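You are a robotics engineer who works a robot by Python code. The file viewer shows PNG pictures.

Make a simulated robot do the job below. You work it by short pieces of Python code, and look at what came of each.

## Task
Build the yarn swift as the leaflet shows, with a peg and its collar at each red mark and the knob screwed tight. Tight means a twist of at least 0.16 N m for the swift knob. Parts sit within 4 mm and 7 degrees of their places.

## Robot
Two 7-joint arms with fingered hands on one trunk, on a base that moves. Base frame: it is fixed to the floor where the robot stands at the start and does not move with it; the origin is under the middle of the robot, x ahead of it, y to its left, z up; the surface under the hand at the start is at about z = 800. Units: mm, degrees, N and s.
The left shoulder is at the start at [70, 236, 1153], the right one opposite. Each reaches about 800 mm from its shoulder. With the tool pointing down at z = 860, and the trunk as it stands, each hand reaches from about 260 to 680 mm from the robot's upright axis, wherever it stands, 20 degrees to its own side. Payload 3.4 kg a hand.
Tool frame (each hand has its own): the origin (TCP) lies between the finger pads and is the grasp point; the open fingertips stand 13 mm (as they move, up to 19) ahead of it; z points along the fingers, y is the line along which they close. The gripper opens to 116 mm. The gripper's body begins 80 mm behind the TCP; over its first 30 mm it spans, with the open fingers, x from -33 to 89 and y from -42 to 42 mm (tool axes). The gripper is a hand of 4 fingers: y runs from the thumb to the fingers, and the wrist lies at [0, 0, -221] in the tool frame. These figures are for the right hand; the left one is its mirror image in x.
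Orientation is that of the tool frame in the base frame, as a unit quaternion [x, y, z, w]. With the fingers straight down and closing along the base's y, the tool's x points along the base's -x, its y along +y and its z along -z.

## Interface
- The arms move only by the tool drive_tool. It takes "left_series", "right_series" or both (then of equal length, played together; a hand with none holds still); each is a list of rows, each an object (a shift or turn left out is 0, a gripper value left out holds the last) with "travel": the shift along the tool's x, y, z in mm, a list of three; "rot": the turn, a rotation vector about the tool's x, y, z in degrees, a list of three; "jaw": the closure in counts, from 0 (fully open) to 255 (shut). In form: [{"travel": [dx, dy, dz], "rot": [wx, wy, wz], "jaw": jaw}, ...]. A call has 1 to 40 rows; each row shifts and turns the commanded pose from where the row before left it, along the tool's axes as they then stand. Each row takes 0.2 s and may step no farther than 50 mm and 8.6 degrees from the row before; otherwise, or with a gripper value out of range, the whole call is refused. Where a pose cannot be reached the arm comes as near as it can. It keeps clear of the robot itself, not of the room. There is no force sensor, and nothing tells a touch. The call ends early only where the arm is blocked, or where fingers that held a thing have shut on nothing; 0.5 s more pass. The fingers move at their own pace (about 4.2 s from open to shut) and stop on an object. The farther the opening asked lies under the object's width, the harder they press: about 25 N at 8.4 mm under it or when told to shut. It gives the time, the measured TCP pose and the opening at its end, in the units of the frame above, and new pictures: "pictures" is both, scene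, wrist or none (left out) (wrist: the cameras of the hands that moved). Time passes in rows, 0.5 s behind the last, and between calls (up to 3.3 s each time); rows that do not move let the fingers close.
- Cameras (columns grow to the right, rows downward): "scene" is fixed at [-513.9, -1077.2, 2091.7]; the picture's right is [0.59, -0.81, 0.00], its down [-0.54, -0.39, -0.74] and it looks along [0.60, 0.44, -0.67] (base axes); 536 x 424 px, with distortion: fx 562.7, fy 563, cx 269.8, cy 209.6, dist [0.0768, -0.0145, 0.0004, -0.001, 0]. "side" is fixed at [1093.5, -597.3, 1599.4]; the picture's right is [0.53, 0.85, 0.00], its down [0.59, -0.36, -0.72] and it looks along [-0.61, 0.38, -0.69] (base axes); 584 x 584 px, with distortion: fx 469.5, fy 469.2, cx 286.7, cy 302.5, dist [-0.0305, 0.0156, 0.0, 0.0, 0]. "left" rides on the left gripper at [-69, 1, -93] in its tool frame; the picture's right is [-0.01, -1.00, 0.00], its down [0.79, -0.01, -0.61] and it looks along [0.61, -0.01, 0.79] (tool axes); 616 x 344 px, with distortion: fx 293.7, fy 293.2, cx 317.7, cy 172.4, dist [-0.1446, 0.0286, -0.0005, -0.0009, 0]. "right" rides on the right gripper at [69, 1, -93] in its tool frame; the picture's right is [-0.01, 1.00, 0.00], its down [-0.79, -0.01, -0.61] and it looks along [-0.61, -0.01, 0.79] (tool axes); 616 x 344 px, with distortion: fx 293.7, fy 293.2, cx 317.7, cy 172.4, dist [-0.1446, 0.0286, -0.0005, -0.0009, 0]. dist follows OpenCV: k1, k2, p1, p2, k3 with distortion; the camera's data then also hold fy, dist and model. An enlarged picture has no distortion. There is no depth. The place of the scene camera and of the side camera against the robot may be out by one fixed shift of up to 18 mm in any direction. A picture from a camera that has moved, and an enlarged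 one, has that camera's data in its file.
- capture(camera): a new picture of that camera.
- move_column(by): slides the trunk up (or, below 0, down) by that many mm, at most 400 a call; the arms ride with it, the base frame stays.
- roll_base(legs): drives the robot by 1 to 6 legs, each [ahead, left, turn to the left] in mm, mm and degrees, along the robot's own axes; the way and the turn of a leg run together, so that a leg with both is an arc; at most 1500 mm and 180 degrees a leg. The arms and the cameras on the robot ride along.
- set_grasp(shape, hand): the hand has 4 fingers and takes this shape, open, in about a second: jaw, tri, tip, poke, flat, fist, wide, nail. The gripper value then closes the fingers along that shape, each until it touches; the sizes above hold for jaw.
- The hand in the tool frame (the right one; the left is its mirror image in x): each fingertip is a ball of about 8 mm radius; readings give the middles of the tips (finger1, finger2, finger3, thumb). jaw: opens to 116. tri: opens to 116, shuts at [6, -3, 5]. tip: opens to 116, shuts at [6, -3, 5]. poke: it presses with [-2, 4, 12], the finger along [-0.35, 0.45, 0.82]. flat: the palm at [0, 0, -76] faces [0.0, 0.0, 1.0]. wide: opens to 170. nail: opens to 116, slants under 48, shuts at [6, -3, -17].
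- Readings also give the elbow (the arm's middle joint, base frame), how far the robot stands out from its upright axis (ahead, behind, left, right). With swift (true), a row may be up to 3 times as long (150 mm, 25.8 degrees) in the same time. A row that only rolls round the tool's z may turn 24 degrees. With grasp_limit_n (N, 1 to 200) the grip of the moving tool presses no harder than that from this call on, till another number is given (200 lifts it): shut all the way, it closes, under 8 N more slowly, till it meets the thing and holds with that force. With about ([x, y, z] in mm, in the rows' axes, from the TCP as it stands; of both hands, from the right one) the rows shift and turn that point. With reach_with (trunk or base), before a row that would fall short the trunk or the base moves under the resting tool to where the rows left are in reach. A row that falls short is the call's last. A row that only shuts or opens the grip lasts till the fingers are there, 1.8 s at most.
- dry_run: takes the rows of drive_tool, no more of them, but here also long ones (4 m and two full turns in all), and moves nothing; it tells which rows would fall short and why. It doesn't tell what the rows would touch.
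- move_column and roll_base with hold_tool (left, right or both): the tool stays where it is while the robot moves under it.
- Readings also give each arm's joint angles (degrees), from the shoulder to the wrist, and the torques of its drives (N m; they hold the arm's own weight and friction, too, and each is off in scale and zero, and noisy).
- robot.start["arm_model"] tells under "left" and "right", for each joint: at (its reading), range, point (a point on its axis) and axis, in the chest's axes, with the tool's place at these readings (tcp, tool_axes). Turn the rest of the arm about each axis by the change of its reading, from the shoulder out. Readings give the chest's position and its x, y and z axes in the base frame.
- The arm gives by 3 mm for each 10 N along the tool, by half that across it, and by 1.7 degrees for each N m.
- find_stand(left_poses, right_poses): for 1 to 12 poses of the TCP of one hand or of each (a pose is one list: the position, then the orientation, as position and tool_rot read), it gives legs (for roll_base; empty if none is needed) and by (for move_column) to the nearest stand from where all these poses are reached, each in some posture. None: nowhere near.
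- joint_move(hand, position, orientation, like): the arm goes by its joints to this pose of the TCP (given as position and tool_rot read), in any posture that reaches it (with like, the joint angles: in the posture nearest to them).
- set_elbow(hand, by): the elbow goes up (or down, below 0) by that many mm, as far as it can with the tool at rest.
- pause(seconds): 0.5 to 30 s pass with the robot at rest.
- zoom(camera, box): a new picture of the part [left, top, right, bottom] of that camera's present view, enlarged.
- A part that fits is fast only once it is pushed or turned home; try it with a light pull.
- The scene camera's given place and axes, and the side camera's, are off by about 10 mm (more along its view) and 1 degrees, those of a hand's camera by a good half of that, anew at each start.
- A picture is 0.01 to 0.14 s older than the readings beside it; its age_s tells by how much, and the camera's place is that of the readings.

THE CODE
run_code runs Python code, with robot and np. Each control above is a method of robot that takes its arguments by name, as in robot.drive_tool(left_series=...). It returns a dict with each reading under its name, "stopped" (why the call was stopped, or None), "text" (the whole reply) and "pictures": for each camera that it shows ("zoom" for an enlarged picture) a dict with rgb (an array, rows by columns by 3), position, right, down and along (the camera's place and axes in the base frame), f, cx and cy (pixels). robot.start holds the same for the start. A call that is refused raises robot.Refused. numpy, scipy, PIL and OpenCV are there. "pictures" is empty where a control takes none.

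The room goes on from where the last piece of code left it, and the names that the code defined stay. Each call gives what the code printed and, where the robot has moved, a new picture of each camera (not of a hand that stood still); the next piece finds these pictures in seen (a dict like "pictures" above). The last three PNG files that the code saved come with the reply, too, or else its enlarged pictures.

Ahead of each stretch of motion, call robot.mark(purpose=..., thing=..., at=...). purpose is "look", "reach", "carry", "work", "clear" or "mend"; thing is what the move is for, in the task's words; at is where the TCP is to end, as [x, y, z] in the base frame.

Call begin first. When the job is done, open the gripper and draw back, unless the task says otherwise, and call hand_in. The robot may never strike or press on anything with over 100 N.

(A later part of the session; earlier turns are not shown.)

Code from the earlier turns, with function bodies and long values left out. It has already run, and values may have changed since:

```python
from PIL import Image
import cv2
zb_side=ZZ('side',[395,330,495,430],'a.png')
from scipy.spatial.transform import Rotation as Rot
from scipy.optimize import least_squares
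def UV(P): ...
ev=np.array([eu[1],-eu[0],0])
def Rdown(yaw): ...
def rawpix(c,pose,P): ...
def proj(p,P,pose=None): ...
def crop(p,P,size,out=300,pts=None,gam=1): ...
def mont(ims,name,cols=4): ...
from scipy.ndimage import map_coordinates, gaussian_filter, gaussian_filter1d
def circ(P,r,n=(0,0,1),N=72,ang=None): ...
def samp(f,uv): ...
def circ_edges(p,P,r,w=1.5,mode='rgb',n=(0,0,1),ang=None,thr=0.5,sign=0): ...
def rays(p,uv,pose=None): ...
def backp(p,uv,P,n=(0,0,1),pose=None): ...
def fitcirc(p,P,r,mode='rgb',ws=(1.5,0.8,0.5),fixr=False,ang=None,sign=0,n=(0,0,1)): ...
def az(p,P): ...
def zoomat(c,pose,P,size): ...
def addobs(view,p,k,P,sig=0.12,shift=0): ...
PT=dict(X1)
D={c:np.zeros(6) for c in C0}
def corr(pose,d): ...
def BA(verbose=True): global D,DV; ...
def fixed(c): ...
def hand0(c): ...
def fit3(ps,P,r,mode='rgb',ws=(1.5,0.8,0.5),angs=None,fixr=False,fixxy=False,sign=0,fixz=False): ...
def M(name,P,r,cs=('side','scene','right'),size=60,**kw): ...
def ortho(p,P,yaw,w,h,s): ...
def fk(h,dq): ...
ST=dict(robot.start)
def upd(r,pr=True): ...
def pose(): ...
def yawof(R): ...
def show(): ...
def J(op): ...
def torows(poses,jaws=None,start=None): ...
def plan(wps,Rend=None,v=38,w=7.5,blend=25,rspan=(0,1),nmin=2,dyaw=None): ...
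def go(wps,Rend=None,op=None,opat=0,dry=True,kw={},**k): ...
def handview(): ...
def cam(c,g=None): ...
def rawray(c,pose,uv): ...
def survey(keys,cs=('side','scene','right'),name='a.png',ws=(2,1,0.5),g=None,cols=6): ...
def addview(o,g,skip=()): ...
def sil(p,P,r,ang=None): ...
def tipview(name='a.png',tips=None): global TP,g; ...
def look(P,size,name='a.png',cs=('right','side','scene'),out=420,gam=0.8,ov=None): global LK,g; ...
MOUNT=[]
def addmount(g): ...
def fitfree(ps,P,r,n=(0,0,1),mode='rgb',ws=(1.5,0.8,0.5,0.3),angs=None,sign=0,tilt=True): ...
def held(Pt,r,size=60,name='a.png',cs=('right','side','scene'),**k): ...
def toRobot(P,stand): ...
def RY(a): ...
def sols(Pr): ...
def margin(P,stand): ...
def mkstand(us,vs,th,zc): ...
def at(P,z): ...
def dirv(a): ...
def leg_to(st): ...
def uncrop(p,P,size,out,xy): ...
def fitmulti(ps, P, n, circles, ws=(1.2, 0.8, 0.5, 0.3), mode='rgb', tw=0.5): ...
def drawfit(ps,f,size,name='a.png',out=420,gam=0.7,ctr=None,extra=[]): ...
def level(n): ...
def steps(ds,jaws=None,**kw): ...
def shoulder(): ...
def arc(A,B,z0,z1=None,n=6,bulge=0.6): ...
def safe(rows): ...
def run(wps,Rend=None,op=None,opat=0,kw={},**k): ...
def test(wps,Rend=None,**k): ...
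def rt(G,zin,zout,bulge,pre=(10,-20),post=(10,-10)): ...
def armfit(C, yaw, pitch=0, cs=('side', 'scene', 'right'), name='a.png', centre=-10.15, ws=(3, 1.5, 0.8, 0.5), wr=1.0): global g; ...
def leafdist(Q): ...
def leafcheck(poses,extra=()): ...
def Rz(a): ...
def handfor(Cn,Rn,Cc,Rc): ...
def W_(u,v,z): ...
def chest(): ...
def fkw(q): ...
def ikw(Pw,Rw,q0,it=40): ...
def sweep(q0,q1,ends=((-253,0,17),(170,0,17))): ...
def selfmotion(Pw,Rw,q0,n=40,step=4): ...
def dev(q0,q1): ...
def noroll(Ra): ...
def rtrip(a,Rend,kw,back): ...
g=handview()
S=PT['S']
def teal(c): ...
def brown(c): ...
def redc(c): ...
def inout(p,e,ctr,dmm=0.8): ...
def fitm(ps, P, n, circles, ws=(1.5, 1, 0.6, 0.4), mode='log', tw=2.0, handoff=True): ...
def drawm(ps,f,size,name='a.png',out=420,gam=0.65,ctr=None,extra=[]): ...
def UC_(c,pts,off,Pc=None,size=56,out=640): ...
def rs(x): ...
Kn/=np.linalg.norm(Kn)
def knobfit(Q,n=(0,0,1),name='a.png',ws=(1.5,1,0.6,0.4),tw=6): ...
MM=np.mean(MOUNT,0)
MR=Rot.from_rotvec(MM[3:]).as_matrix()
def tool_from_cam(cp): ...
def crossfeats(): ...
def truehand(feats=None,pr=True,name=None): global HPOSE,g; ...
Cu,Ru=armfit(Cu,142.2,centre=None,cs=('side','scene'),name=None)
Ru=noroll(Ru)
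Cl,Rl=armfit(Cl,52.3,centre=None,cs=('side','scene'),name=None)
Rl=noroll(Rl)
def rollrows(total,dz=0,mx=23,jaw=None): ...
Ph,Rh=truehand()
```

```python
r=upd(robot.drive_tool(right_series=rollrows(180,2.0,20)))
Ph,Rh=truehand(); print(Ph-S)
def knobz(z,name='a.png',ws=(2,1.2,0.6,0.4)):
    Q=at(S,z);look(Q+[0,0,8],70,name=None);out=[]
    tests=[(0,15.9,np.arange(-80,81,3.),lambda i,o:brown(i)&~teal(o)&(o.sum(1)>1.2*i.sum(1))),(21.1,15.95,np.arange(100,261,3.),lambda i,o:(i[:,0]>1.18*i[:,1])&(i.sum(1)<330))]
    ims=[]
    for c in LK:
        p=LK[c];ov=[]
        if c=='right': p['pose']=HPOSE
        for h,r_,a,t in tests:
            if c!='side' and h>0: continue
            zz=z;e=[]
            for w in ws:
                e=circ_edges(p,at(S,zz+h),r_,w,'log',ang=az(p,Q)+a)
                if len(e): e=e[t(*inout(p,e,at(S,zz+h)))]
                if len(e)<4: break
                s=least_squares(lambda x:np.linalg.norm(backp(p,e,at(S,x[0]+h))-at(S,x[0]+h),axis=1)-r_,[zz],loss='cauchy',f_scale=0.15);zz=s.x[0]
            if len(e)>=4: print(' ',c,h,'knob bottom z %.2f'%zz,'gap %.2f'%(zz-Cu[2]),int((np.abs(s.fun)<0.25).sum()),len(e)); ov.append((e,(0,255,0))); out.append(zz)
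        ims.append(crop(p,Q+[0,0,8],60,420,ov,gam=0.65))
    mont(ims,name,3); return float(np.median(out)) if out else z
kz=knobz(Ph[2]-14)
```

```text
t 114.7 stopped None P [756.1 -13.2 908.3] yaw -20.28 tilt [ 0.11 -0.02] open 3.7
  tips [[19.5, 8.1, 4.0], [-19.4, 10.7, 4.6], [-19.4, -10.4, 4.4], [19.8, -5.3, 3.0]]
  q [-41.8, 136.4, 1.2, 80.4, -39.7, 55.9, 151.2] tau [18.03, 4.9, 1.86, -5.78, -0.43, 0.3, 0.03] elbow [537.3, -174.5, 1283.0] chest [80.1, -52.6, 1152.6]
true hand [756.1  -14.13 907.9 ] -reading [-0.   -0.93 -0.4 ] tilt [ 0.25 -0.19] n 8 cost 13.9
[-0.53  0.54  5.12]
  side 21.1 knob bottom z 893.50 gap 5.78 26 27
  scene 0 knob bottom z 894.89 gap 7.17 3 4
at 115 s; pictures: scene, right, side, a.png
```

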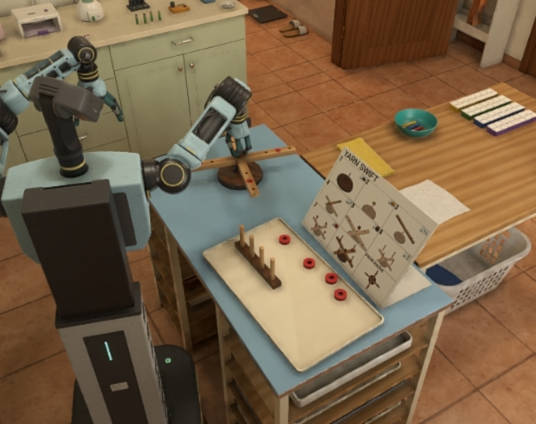

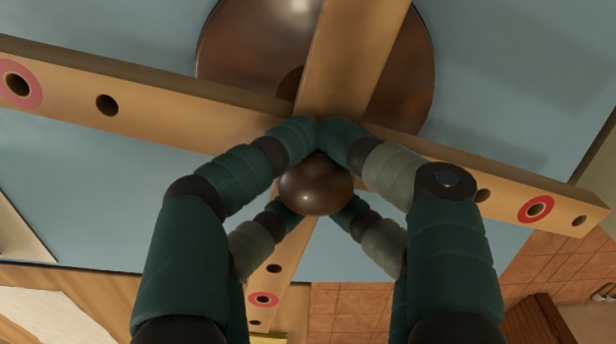

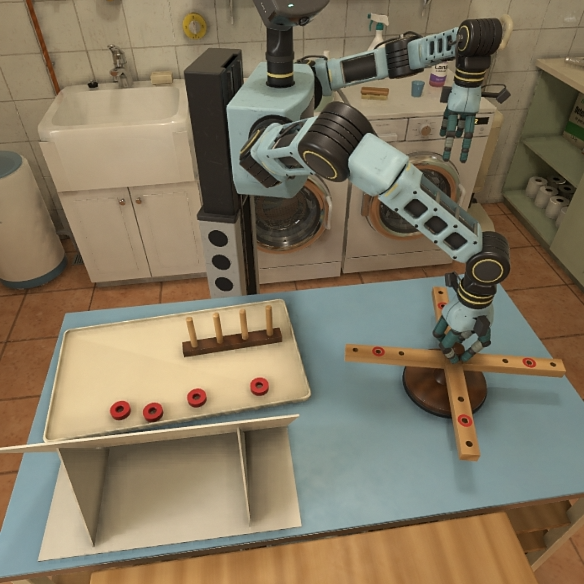

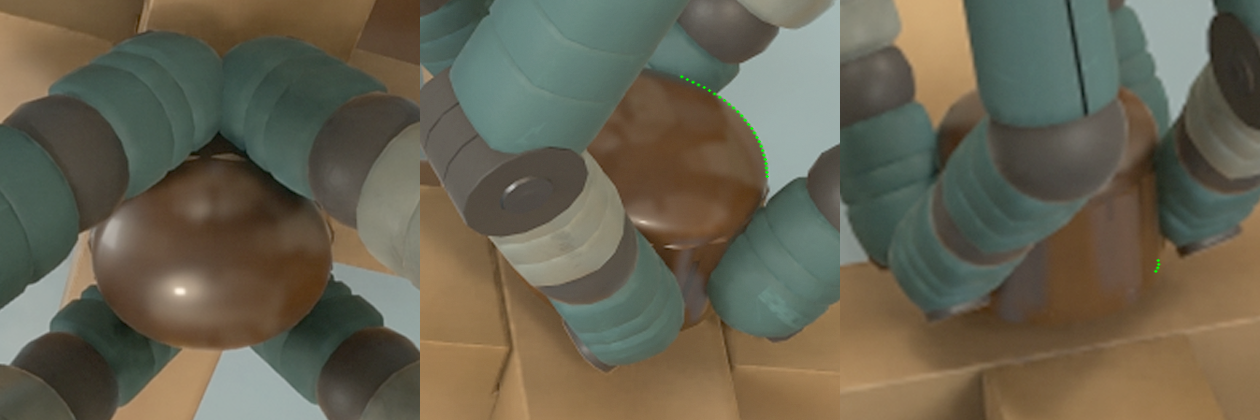

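```python
r=upd(robot.drive_tool(right_series=[{'jaw':J(24)}]+rollrows(-315,-0.5,23.5)))
Ph,Rh=truehand(); print(Ph-S)
kz=knobz(893.5)
print(robot.capture(camera='side').keys())
```

```text
t 119.2 stopped None P [756.1 -15.  909.8] yaw -65.25 tilt [-0.16 -0.03] open 24.3
  tips [[19.1, 20.3, 5.2], [-19.5, 21.0, 4.1], [-18.4, -20.1, 5.1], [19.1, -19.9, 4.8]]
  q [-53.1, 116.0, 34.5, 79.8, -70.2, 72.4, -152.1] tau [13.33, 4.35, 4.35, -2.57, 0.06, 0.13, -0.08] elbow [552.7, -234.3, 1214.5] chest [78.1, -54.5, 1152.9]
true hand [755.86 -15.41 909.01] -reading [-0.24 -0.41 -0.79] tilt [-0.16 -0.04] n 3 cost 5.6
[-0.77 -0.74  6.24]
  right 0 knob bottom z 892.39 gap 4.68 14 17
  side 0 knob bottom z 893.04 gap 5.32 12 12
  side 21.1 knob bottom z 893.52 gap 5.81 51 51
  scene 0 knob bottom z 893.15 gap 5.43 9 9
dict_keys(['stopped', 'text', 'taken', 'pictures'])
at 119 s; pictures: scene, right, side, a.png
```

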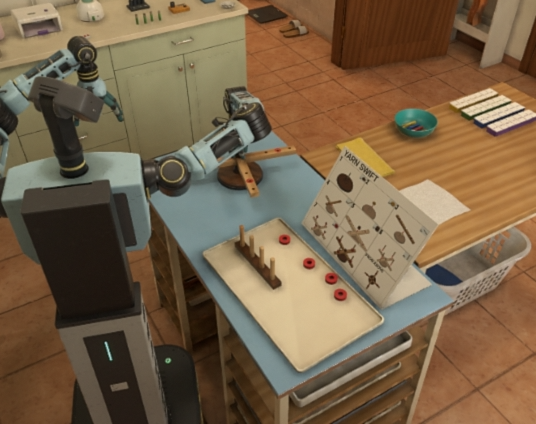

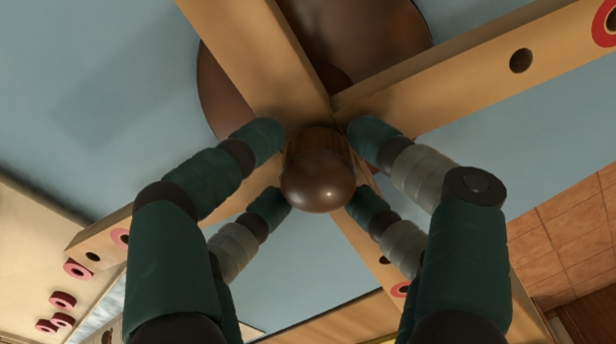

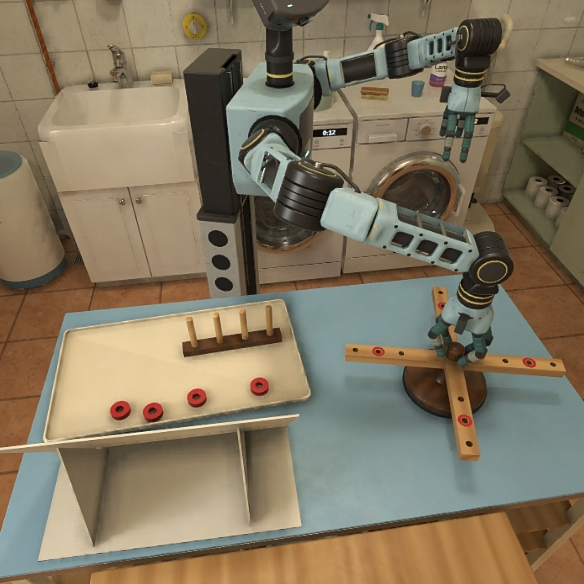

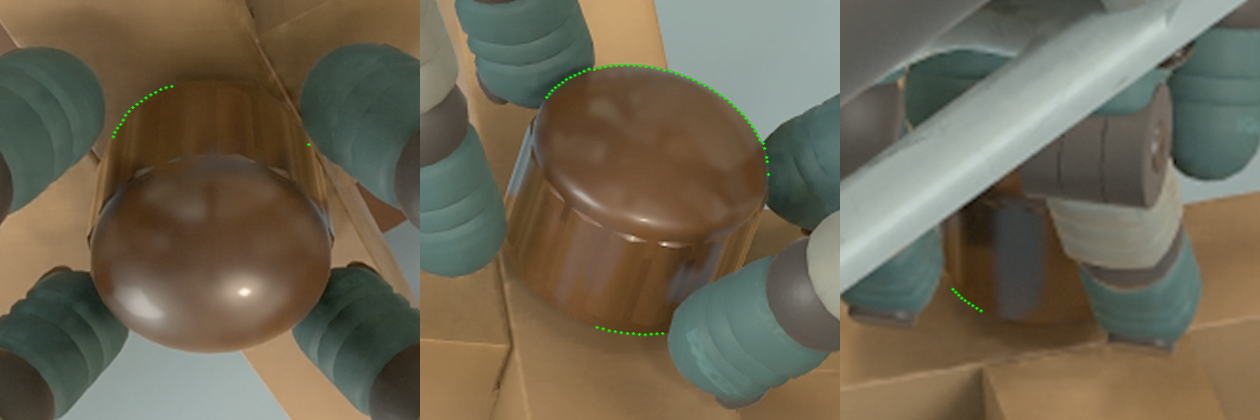

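```python
P,R=pose()
rows=[{'travel':[float(v) for v in R.T@np.array([0.6,0.6,0.8])],'jaw':255},{'jaw':255}]+[{'travel':[0,0,float(a*8/360)],'rot':[0,0,float(a)]} for a in [5]+[8.5]*23]
r=upd(robot.drive_tool(right_series=rows[:2],grasp_limit_n=7.5))
r=upd(robot.drive_tool(right_series=rows[2:]))
Ph,Rh=truehand(); print(Ph-S)
kz=knobz(889.5)
```

```text
t 120.3 stopped None P [758.  -13.3 910.4] yaw -65.25 tilt [-0.25  0.03] open 7.7
  tips [[19.0, 12.0, 4.9], [-18.4, 13.0, 5.0], [-19.0, -13.2, 4.3], [19.4, -11.3, 5.3]]
  q [-53.1, 116.3, 34.6, 79.4, -70.0, 72.6, -152.1] tau [13.88, 3.72, 3.92, -2.4, -0.21, -0.03, 0.0] elbow [557.7, -230.8, 1217.0] chest [78.1, -54.2, 1152.9]
t 125.7 stopped None P [756.5 -14.5 908. ] yaw 94.13 tilt [0.08 0.08] open 7.4
  tips [[18.4, 9.0, 4.3], [-18.7, 10.3, 2.4], [-18.8, -9.1, 3.8], [18.7, -8.7, 2.7]]
  q [-43.8, 128.8, 11.1, 79.5, -51.5, 61.2, 42.2] tau [11.31, 4.72, 3.13, -1.98, 0.63, -0.41, 0.06] elbow [547.0, -198.3, 1261.8] chest [78.8, -55.2, 1153.3]
true hand [757.23 -14.26 907.94] -reading [ 0.73  0.24 -0.06] tilt [0.12 0.15] n 1 cost 1.0
[0.6  0.41 5.17]
  side 21.1 knob bottom z 892.90 gap 5.18 31 35
  scene 0 knob bottom z 889.04 gap 1.32 13 24
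at 126 s; pictures: scene, right, side, a.png
```

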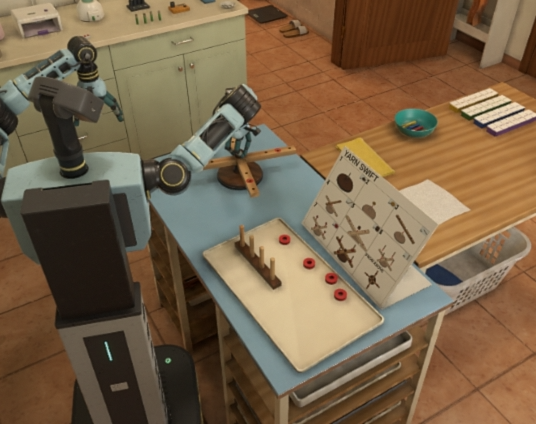

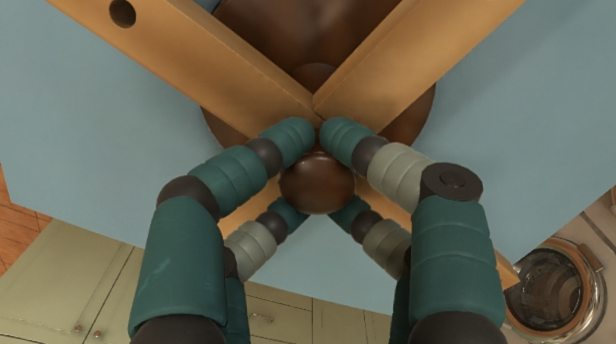

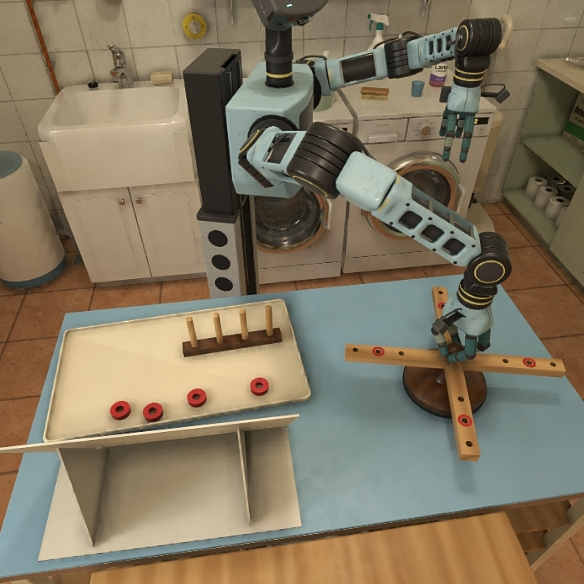

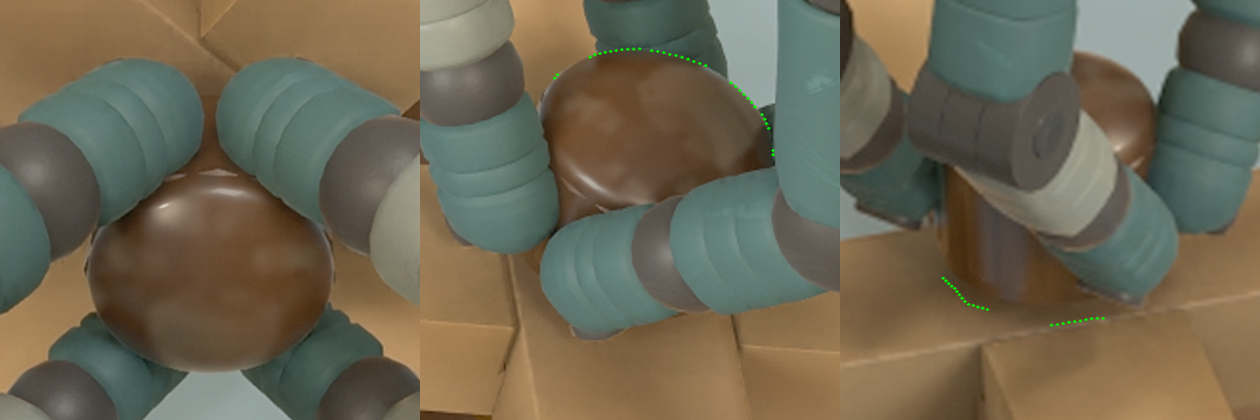

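```python
r=upd(robot.drive_tool(right_series=rollrows(118,-2.5,21)))
r=upd(robot.drive_tool(right_series=[{'jaw':J(22)}]+rollrows(-325,0,23.9)))
Ph,Rh=truehand(); print(Ph-S)
kz=knobz(892.4,ws=(1.2,0.8,0.5,0.4))
```

```text
t 127.7 stopped None P [756.2 -15.5 907. ] yaw -23.90 tilt [-0.22  0.05] open 7.1
  tips [[18.4, 9.0, 4.3], [-18.7, 10.3, 2.4], [-18.6, -10.3, 4.3], [18.7, -8.7, 2.7]]
  q [-42.3, 138.8, -1.2, 79.6, -35.0, 55.0, 152.0] tau [17.6, 4.92, 2.01, -5.96, -0.24, -0.54, 0.05] elbow [538.5, -169.5, 1284.4] chest [78.8, -53.7, 1153.6]
t 132.2 stopped None P [756.9 -14.1 908. ] yaw -58.67 tilt [0. 0.] open 23.1
  tips [[18.4, 18.7, 3.8], [-18.8, 18.7, 4.6], [-18.9, -19.0, 4.8], [17.9, -19.0, 4.4]]
  q [-53.0, 116.2, 34.1, 79.8, -70.2, 71.9, -158.4] tau [14.21, 3.76, 4.14, -2.22, 0.01, 0.1, -0.06] elbow [553.0, -230.2, 1215.8] chest [78.9, -54.7, 1152.7]
true hand [756.58 -15.   908.14] -reading [-0.32 -0.9   0.14] tilt [ 0.16 -0.02] n 6 cost 6.4
[-0.05 -0.33  5.37]
  right 0 knob bottom z 890.88 gap 3.16 8 8
  side 0 knob bottom z 891.92 gap 4.20 19 19
  side 21.1 knob bottom z 892.45 gap 4.74 37 40
  scene 0 knob bottom z 891.98 gap 4.26 9 12
at 132 s; pictures: scene, right, side, a.png
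```

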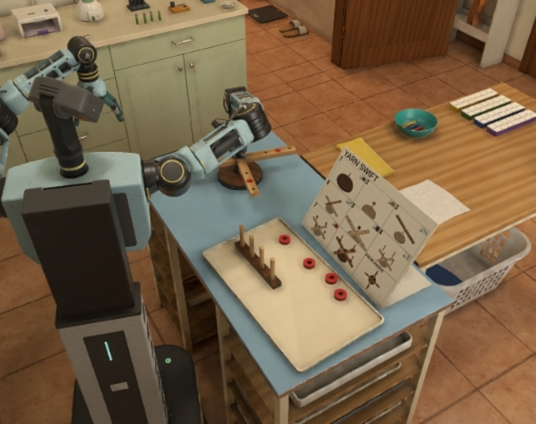

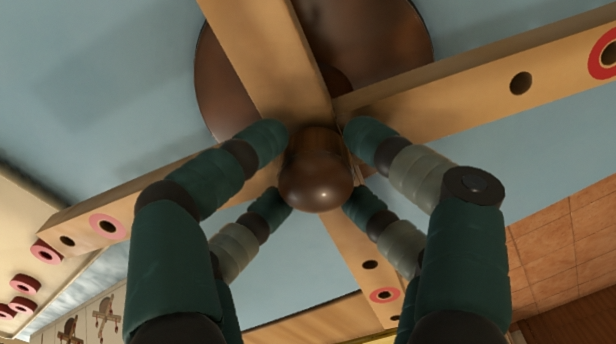

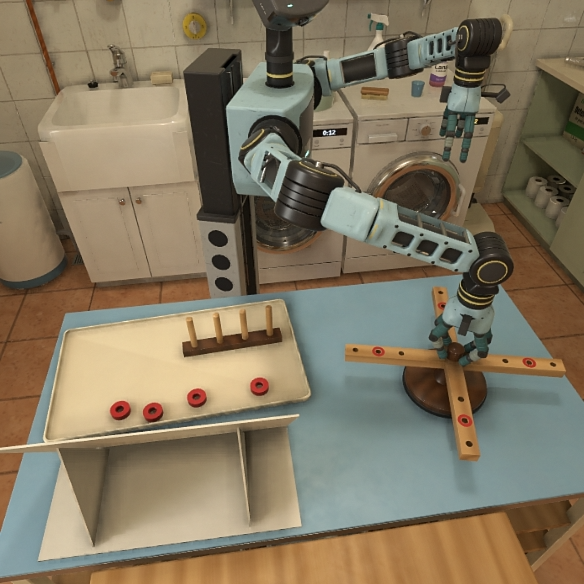

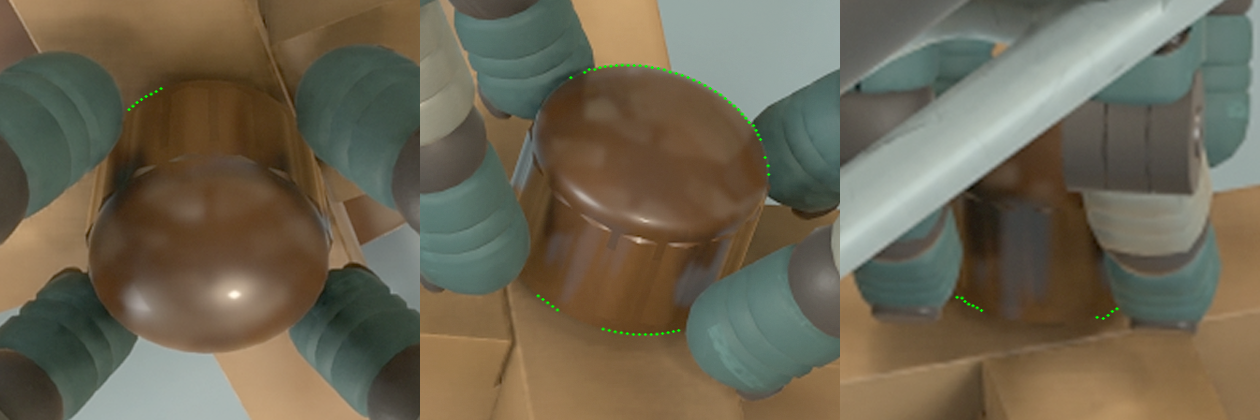

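```python
def crossyaw():
    out=[]
    for C,Rm,s in ((Cl,Rl,1),(Cl,Rl,-1)):
        Q=C+Rm@np.array([s*145.,0,0.45]);p=zoomat('side',fixed('side'),Q,60);f=fitcirc(p,Q,12.35,'red',sign=-1,ws=(4,2,1,0.5))
        out.append(f['P']-Q if f and f['n']>40 else np.full(3,99.))
    print('  ring shifts',out[0][:2],out[1][:2]); return max(np.linalg.norm(v) for v in out)
def stroke(parts=(110,110,105),dzs=(0.6,0.9,0.8),unwind=True):
    global kz,Ph
    for i,(A,dz) in enumerate(zip(parts,dzs)):
        rows=rollrows(A,dz,23.5)
        if i==0: rows=[{'jaw':255}]+rows
        upd(robot.drive_tool(right_series=rows),False); print(' t',ST['time_s'],ST['stopped'],'q7',ST['right_joint angles'][6],'tau',ST['right_joint torques'],'open',ST['right_opening'],'z',ST['right_position'][2])
        if crossyaw()>3 or ST['right_joint torques'][6]>0.14 or ST['stopped']: return False
    if unwind:
        upd(robot.drive_tool(right_series=[{'jaw':J(22)}]+rollrows(-sum(parts),-1.3,23.9)),False)
        Ph,Rh=truehand(); kz=knobz(kz-1.1,ws=(1.2,0.8,0.5,0.4))
    return True
kz=892.2
for i in range(2):
    if not stroke(): print('stop'); break
```

```text
t 135.7 None q7 -51.1 tau [15.21, 5.34, 4.35, -4.71, -0.36, -1.06, 0.07] open 7.6 z 907.5
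  ring shifts [0.05 0.21] [-0.1   0.01]
 t 137.4 None q7 53.0 tau [14.6, 4.8, 2.49, -5.66, -0.49, -0.3, 0.05] open 7.5 z 907.8
  ring shifts [0.06 0.22] [-0.1   0.01]
 t 139.2 None q7 152.8 tau [15.58, 4.68, 2.45, -4.24, 0.11, -0.42, 0.05] open 7.6 z 907.3
  ring shifts [0.07 0.21] [-0.09  0.01]
true hand [756.45 -14.85 907.51] -reading [ 0.55 -0.55 -0.59] tilt [-0.06 -0.1 ] n 6 cost 7.5
  right 0 knob bottom z 889.54 gap 1.82 8 9
  side 0 knob bottom z 890.88 gap 3.16 28 28
  side 21.1 knob bottom z 891.33 gap 3.62 46 47
  scene 0 knob bottom z 890.88 gap 3.16 12 13
 t 146.6 None q7 -50.8 tau [14.8, 4.69, 3.73, -2.55, 0.09, 0.45, 0.07] open 6.2 z 906.4
  ring shifts [0.07 0.22] [-0.09  0.01]
 t 148.5 None q7 53.7 tau [15.8, 5.35, 4.1, -4.58, 0.17, -0.46, 0.07] open 5.6 z 905.2
  ring shifts [0.07 0.22] [-0.1   0.02]
 t 150.4 None q7 153.6 tau [16.8, 5.13, 2.59, -5.3, -0.2, -0.79, 0.05] open 6.0 z 905.5
  ring shifts [0.08 0.22] [-0.09  0.03]
true hand [756.64 -14.42 906.61] -reading [-0.56  0.28  0.71] tilt [ 0.17 -0.13] n 6 cost 6.8
  right 0 knob bottom z 888.93 gap 1.21 8 9
  side 0 knob bottom z 889.73 gap 2.02 28 29
  side 21.1 knob bottom z 890.19 gap 2.48 49 53
  scene 0 knob bottom z 889.72 gap 2.01 18 19
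at 155 s; pictures: scene, side, a.png
```

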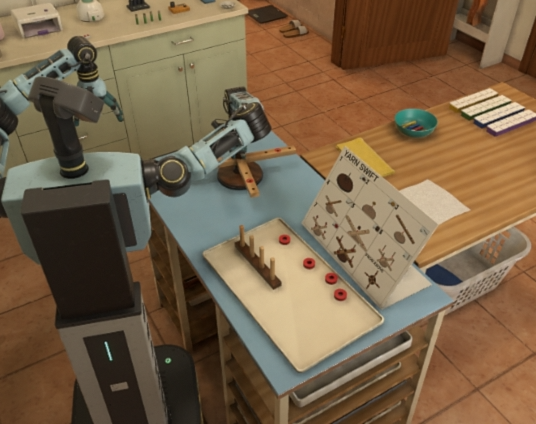

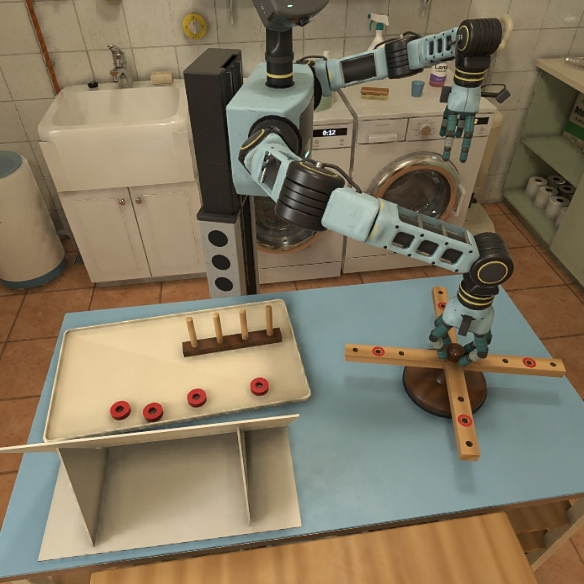

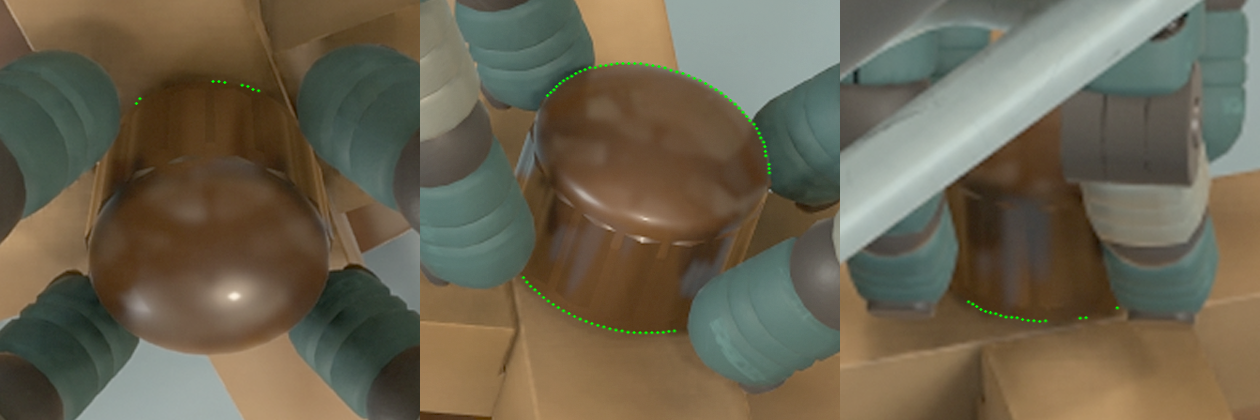

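```python
print(stroke((130,70,65,60),(0.7,0.6,0.5,0.5)))
```

```text
t 158.0 None q7 -31.0 tau [15.76, 5.43, 4.75, -3.74, -0.01, -0.58, 0.08] open 10.1 z 904.7
  ring shifts [0.08 0.23] [-0.1   0.04]
 t 159.5 None q7 35.8 tau [15.9, 5.08, 3.72, -5.69, -0.43, -1.1, 0.06] open 10.1 z 904.6
  ring shifts [0.09 0.23] [-0.09  0.04]
 t 161.0 None q7 95.4 tau [16.17, 4.88, 2.4, -5.56, -0.35, -0.64, 0.05] open 9.0 z 904.5
  ring shifts [0.1  0.23] [-0.08  0.05]
 t 162.3 None q7 152.6 tau [15.09, 4.37, 1.32, -4.74, -0.22, 0.25, 0.38] open 9.4 z 904.7
  ring shifts [0.11 0.23] [-0.08  0.05]
False
at 162 s; pictures: scene, right, side, 1086_zoom.png, 1088_zoom.png, 1089_zoom.png
```

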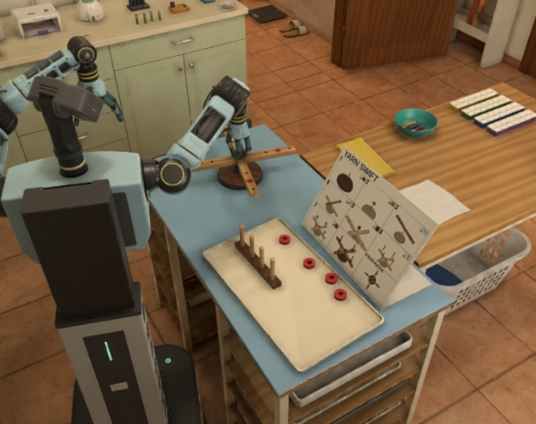

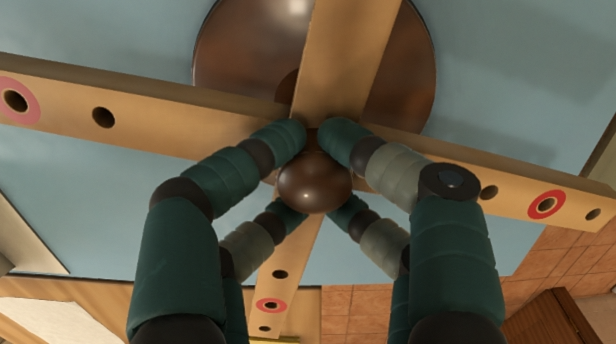

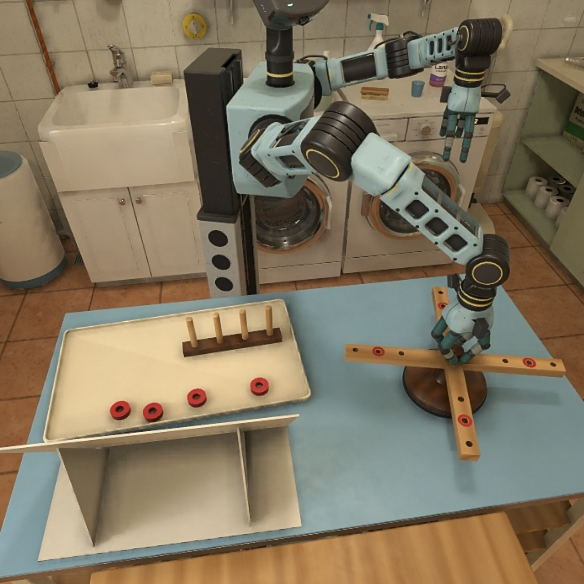

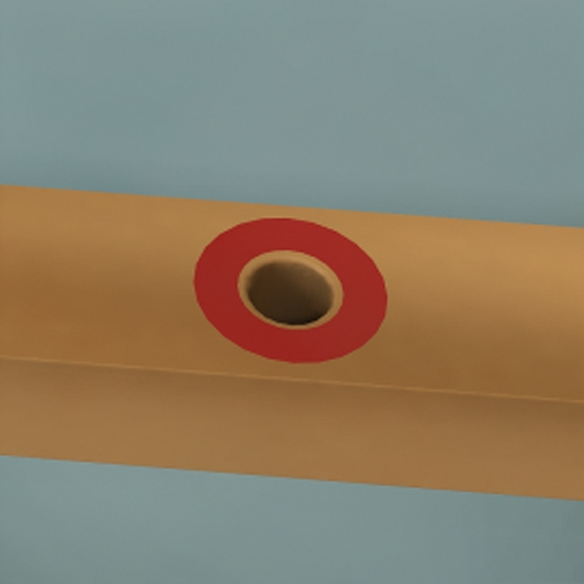

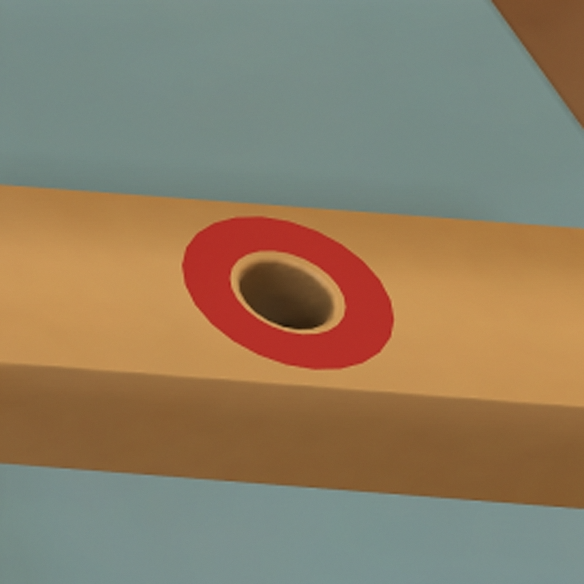

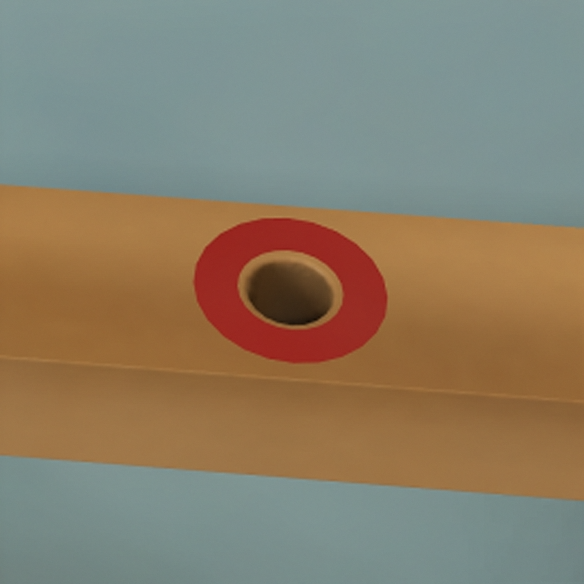

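```python
Qk=at(S,905)
pA=zoomat('side',fixed('side'),Qk,50)
r=upd(robot.drive_tool(right_series=[{'rot':[0,0,3]},{'rot':[0,0,3]}]))
pB=zoomat('side',fixed('side'),Qk,50)
crossyaw(); Ph,Rh=truehand(); kz=knobz(889,ws=(1.0,0.6,0.4),name='b.png')
mont([crop(p,Qk,44,600,gam=0.6) for p in (pA,pB)],'a.png',2)
```

```text
t 163.7 stopped None P [757.6 -13.5 904.8] yaw -29.07 tilt [0.25 0.05] open 9.0
  tips [[19.4, 7.7, 3.5], [-19.0, 10.3, 4.6], [-19.7, -10.2, 4.4], [18.3, -11.5, 4.5]]
  q [-43.1, 138.4, -0.6, 79.4, -35.9, 54.6, 157.7] tau [14.75, 3.52, 1.42, -5.53, -0.35, -0.15, 0.39] elbow [538.1, -166.7, 1284.9] chest [78.0, -54.0, 1154.5]
  ring shifts [0.12 0.21] [-0.08  0.05]
true hand [756.78 -14.25 904.37] -reading [-0.82 -0.75 -0.43] tilt [ 0.31 -0.08] n 8 cost 11.2
  side 0 knob bottom z 888.45 gap 0.73 9 9
  side 21.1 knob bottom z 889.12 gap 1.40 38 40
  scene 0 knob bottom z 888.76 gap 1.04 26 32
at 164 s; pictures: scene, right, side, b.png, a.png
```

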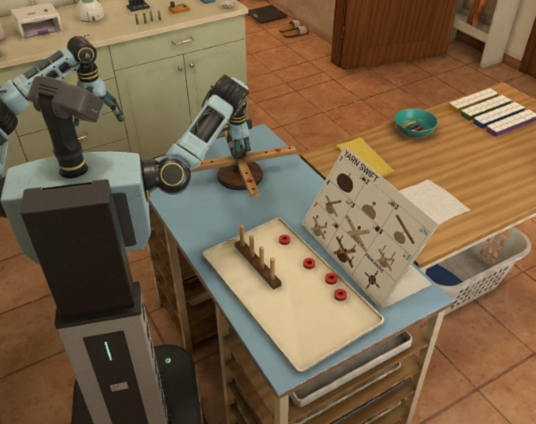

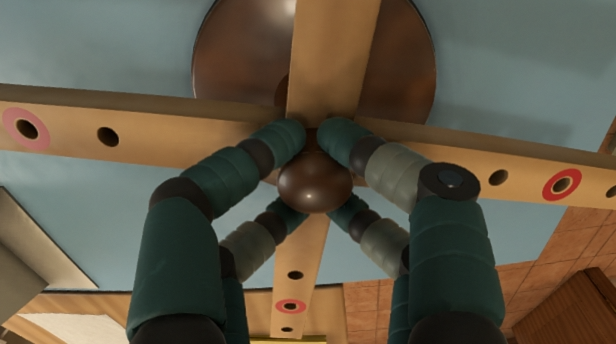

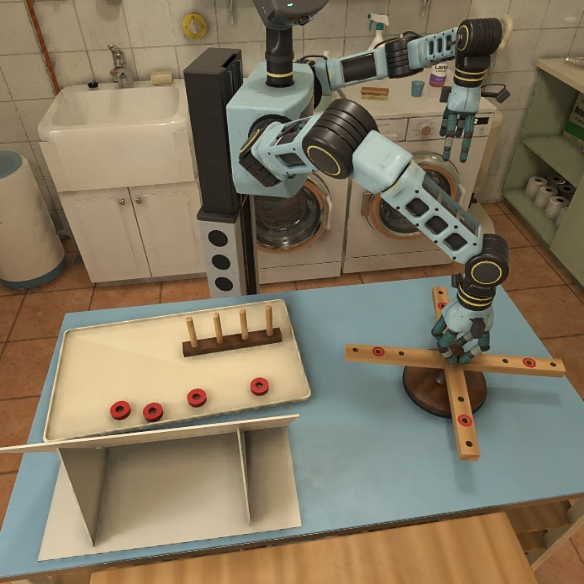

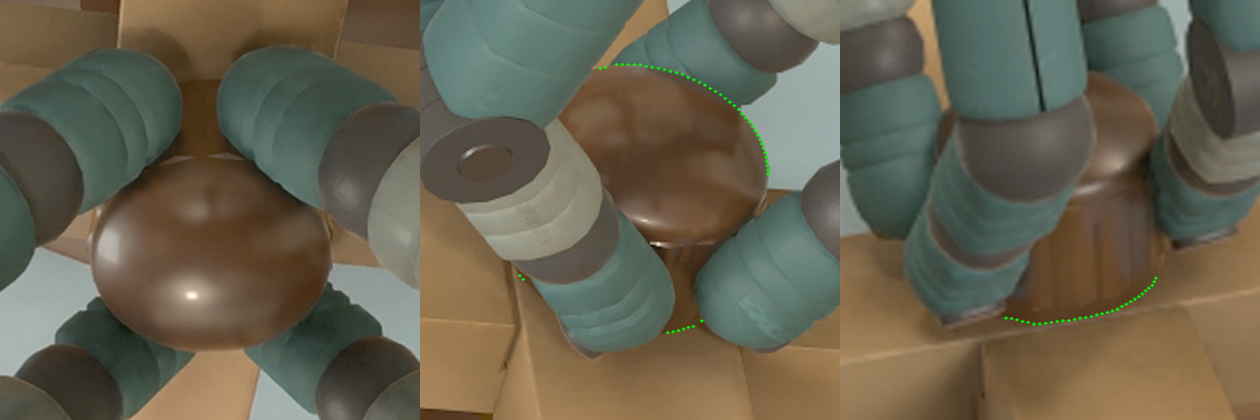

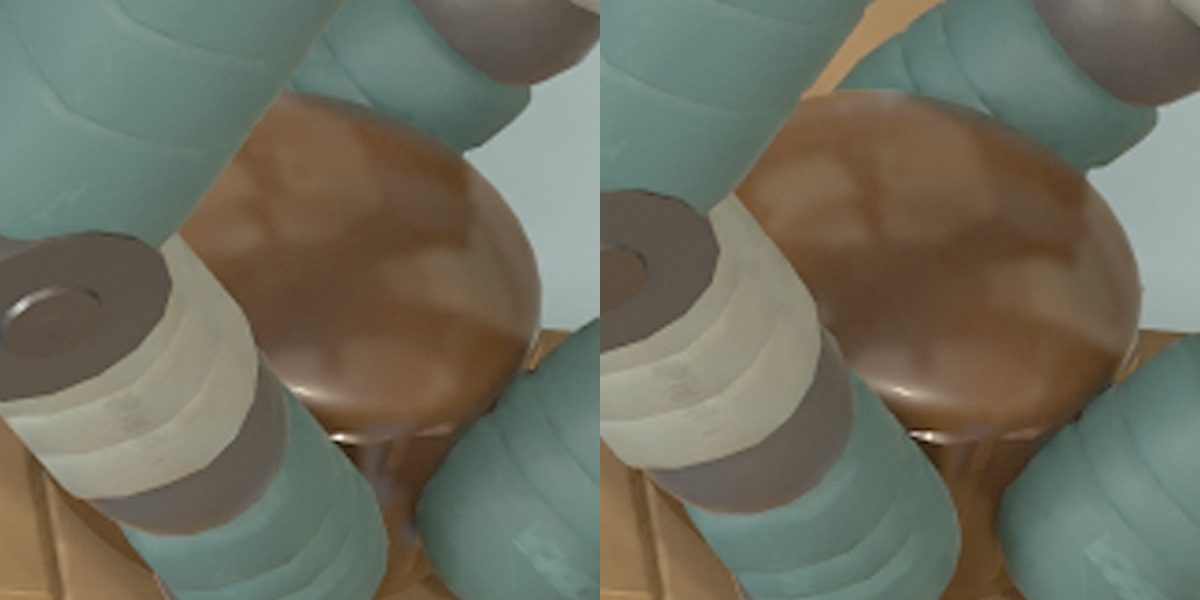

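```python
pn=robot.zoom(camera='side',box=[395,330,495,430])['pictures']['zoom']; pn['pose']=fixed('side'); zb_side['pose']=fixed('side')
def polar(p,z=824):
    th=np.arange(0,360,0.5);rr=np.arange(35,76,1.)
    uv=np.array([proj(p,circ(at(S,z),r_,ang=th)) for r_ in rr]).astype(np.float32)
    return cv2.remap(p['rgb'],uv[...,0],uv[...,1],cv2.INTER_LINEAR)
A=polar(zb_side);B=polar(pn)
en=lambda im:((im/255.)**0.7*255).astype(np.uint8)
Image.fromarray(np.hstack([en(zb_side['rgb']),en(pn['rgb'])])).save('a.png')
def nr(im):
    g_=np.log(im[...,0].astype(float)+5); g_=g_-gaussian_filter(g_,(12,30)); return np.clip(128+g_*600,0,255).astype(np.uint8)
Image.fromarray(np.vstack([nr(A),nr(B)])).resize((1440,500)).save('b.png')
```

```text
at 164 s; pictures: a.png, b.png
```

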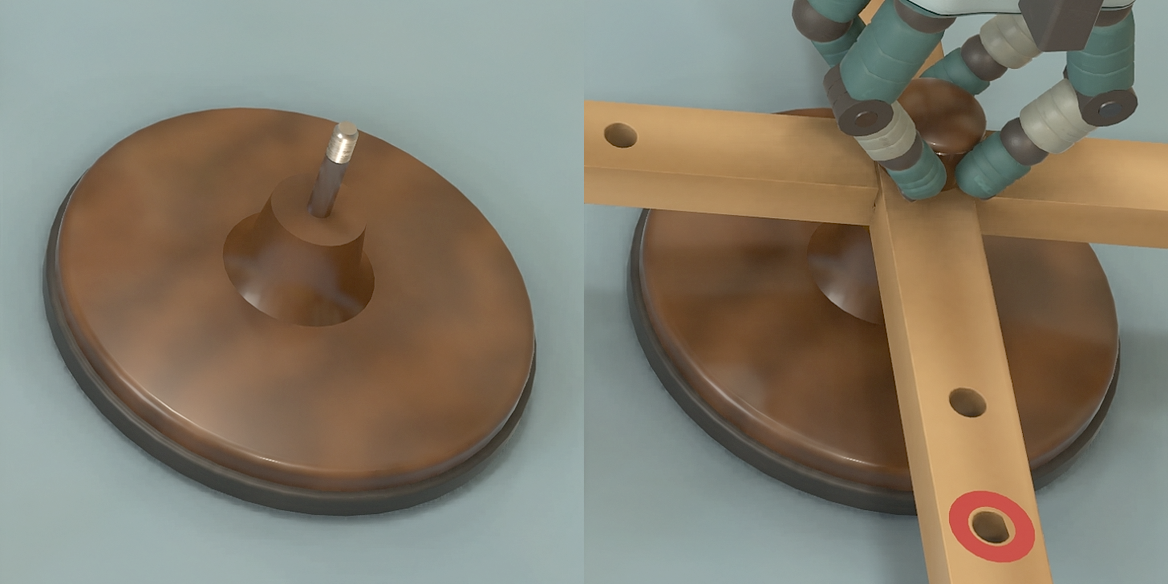

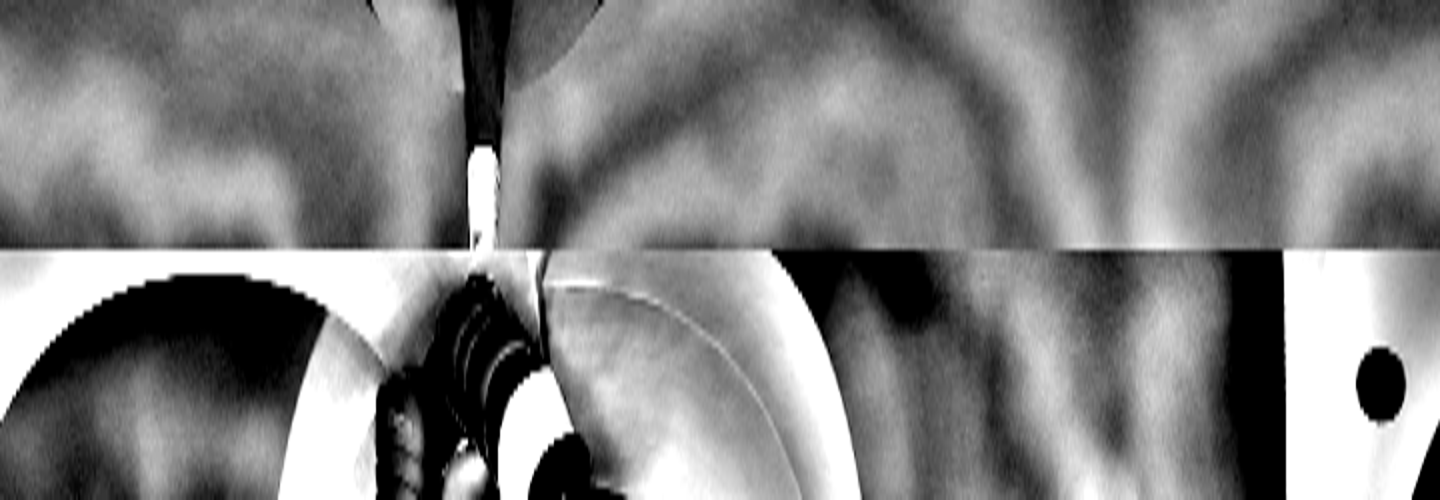

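```python
robot.mark(purpose='clear',thing='swift knob',at=[720,-80,945])
P,R=pose()
poses=plan([at(P,942),W_(215,680,945)],Rdown(10),blend=25,v=25,rspan=(0.35,1))
r=upd(robot.drive_tool(right_series=[{'jaw':J(28)}]+torows(poses)))
stB,uv=mkstand(115,318,72,1153); print(stB,uv,leg_to(stB))
robot.mark(purpose='reach',thing='peg',at=[float(PT['P1'][0]+17),float(PT['P1'][1]+8),893])
r=upd(robot.roll_base(legs=[leg_to(stB)],hold_tool='right')); print(ST['robot x, y, heading'],UV(shoulder()))
Cu,Ru=armfit(Cu,142.2,centre=None,cs=('side','scene'),name=None);Ru=noroll(Ru)
Cl,Rl=armfit(Cl,52.3,centre=None,cs=('side','scene'),name=None);Rl=noroll(Rl)
o=survey(['P1','P2','P3','P4'],cs=('side','scene'),ws=(1,0.6,0.4))
YP=25
def pinch(Q,yaw,z): return at(Q+19*dirv(yaw),z)
HOLE={'H1':Cl+Rl@[145,0,0],'H2':Cu+Ru@[-145,0,0],'H3':Cu+Ru@[145,0,0],'H4':Cl+Rl@[-145,0,0]}
print({k:UV(v) for k,v in HOLE.items()},PT['P1'])
P,R=pose()
for k,h in (('P1','H1'),('P2','H2'),('P4','H4')):
    G=pinch(PT[k],YP,893);H=pinch(HOLE[h],YP,995)
    back=[(G,Rdown(YP)),(at(G,930),Rdown(YP)),(at(G+40*ev,960),Rdown(YP)),(at(0.5*(G+H)+30*ev,1000),Rdown(YP)),(H,Rdown(YP)),(at(H,955),Rdown(YP))]
    rtrip([at(0.5*(P+G)+30*ev,945),at(G,940),at(G,925)],Rdown(YP),dict(blend=50,v=38),back)
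```

```text
t 167.2 stopped None P [708.4 -80.9 945. ] yaw 9.52 tilt [-0.36  0.2 ] open 27.2
  tips [[18.3, 21.3, 5.4], [-19.6, 21.8, 5.0], [-19.4, -21.8, 4.7], [17.7, -21.8, 4.4]]
  q [-14.0, 130.2, -15.4, 99.6, -49.7, 58.0, 125.2] tau [9.89, 6.05, 3.19, -4.13, -0.05, 0.16, -0.06] elbow [501.1, -255.6, 1312.5] chest [78.7, -54.4, 1154.4]
(np.float64(116.54713787723381), np.float64(80.27189923534988), 48, 1153) (np.float64(120.73602054307696), np.float64(73.82158558068775)) [127.75332444641782, 62.96915590562081, 0.29999999999999716]
t 170.8 stopped None P [707.  -81.6 946. ] yaw 9.76 tilt [-0.36  0.2 ] open 27.2
  tips [[18.3, 21.3, 5.4], [-19.6, 21.8, 5.0], [-19.4, -21.8, 4.7], [17.7, -21.8, 4.4]]
  q [14.9, 135.9, -51.3, 111.1, -49.9, 53.9, 108.4] tau [2.88, 7.02, 2.81, -3.83, -0.07, 0.05, -0.06] elbow [469.8, -184.3, 1332.6] chest [115.9, 80.6, 1152.9]
[112.9, 82.9, 48.0] [ 112.81  316.56 1152.91]
arm C [756.64 -14.96 887.91] yaw 142.11 pitch -0.01 roll 0.07 n 10 maxres 0.40 handoff [0. 0. 0.]
arm C [756.94 -15.19 887.84] yaw 52.24 pitch -0.04 roll -0.15 n 11 maxres 0.31 handoff [0. 0. 0.]
side P1 [-0.18  0.04  0.  ] r 4.50 n 59 
side P2 [-0.13  0.08  0.  ] r 4.50 n 62 
side P3 [-0.15  0.06  0.  ] r 4.50 n 62 
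side P4 [-0.23  0.09  0.  ] r 4.49 n 62 
scene P1 [0.05 0.01 0.  ] r 4.48 n 62 
scene P2 [0.12 0.05 0.  ] r 4.50 n 61 
scene P3 [0.1 0.1 0. ] r 4.48 n 57 
scene P4 [0.02 0.12 0.  ] r 4.50 n 50 
{'H1': array([434.84, 732.16, 887.73]), 'H2': array([259.28, 838.07, 887.94]), 'H3': array([328.88, 556.54, 887.89]), 'H4': array([153.16, 663.19, 887.95])} [ 458.08 -259.2   907.1 ]
10 16 right hand would fall short: row 5, 6, 7, 8, 9, 10, 11, 12, 13, 14 (row 5: joint 2 at its end (1 is at the shoulder); short by 10.0 mm and 1
12 18 right hand would fall short: row 6, 7, 8, 9, 10, 11, 12, 13, 14, 15, 16 (row 6: joint 2 at its end (1 is at the shoulder); short by 30.0 mm 
14 20 right hand would fall short: row 6, 7, 8, 9, 10, 11, 12, 13, 14, 15, 16, 17, 18 (row 6: joint 2 at its end (1 is at the shoulder); short by
at 171 s; pictures: scene, right, left, side, a.png
```

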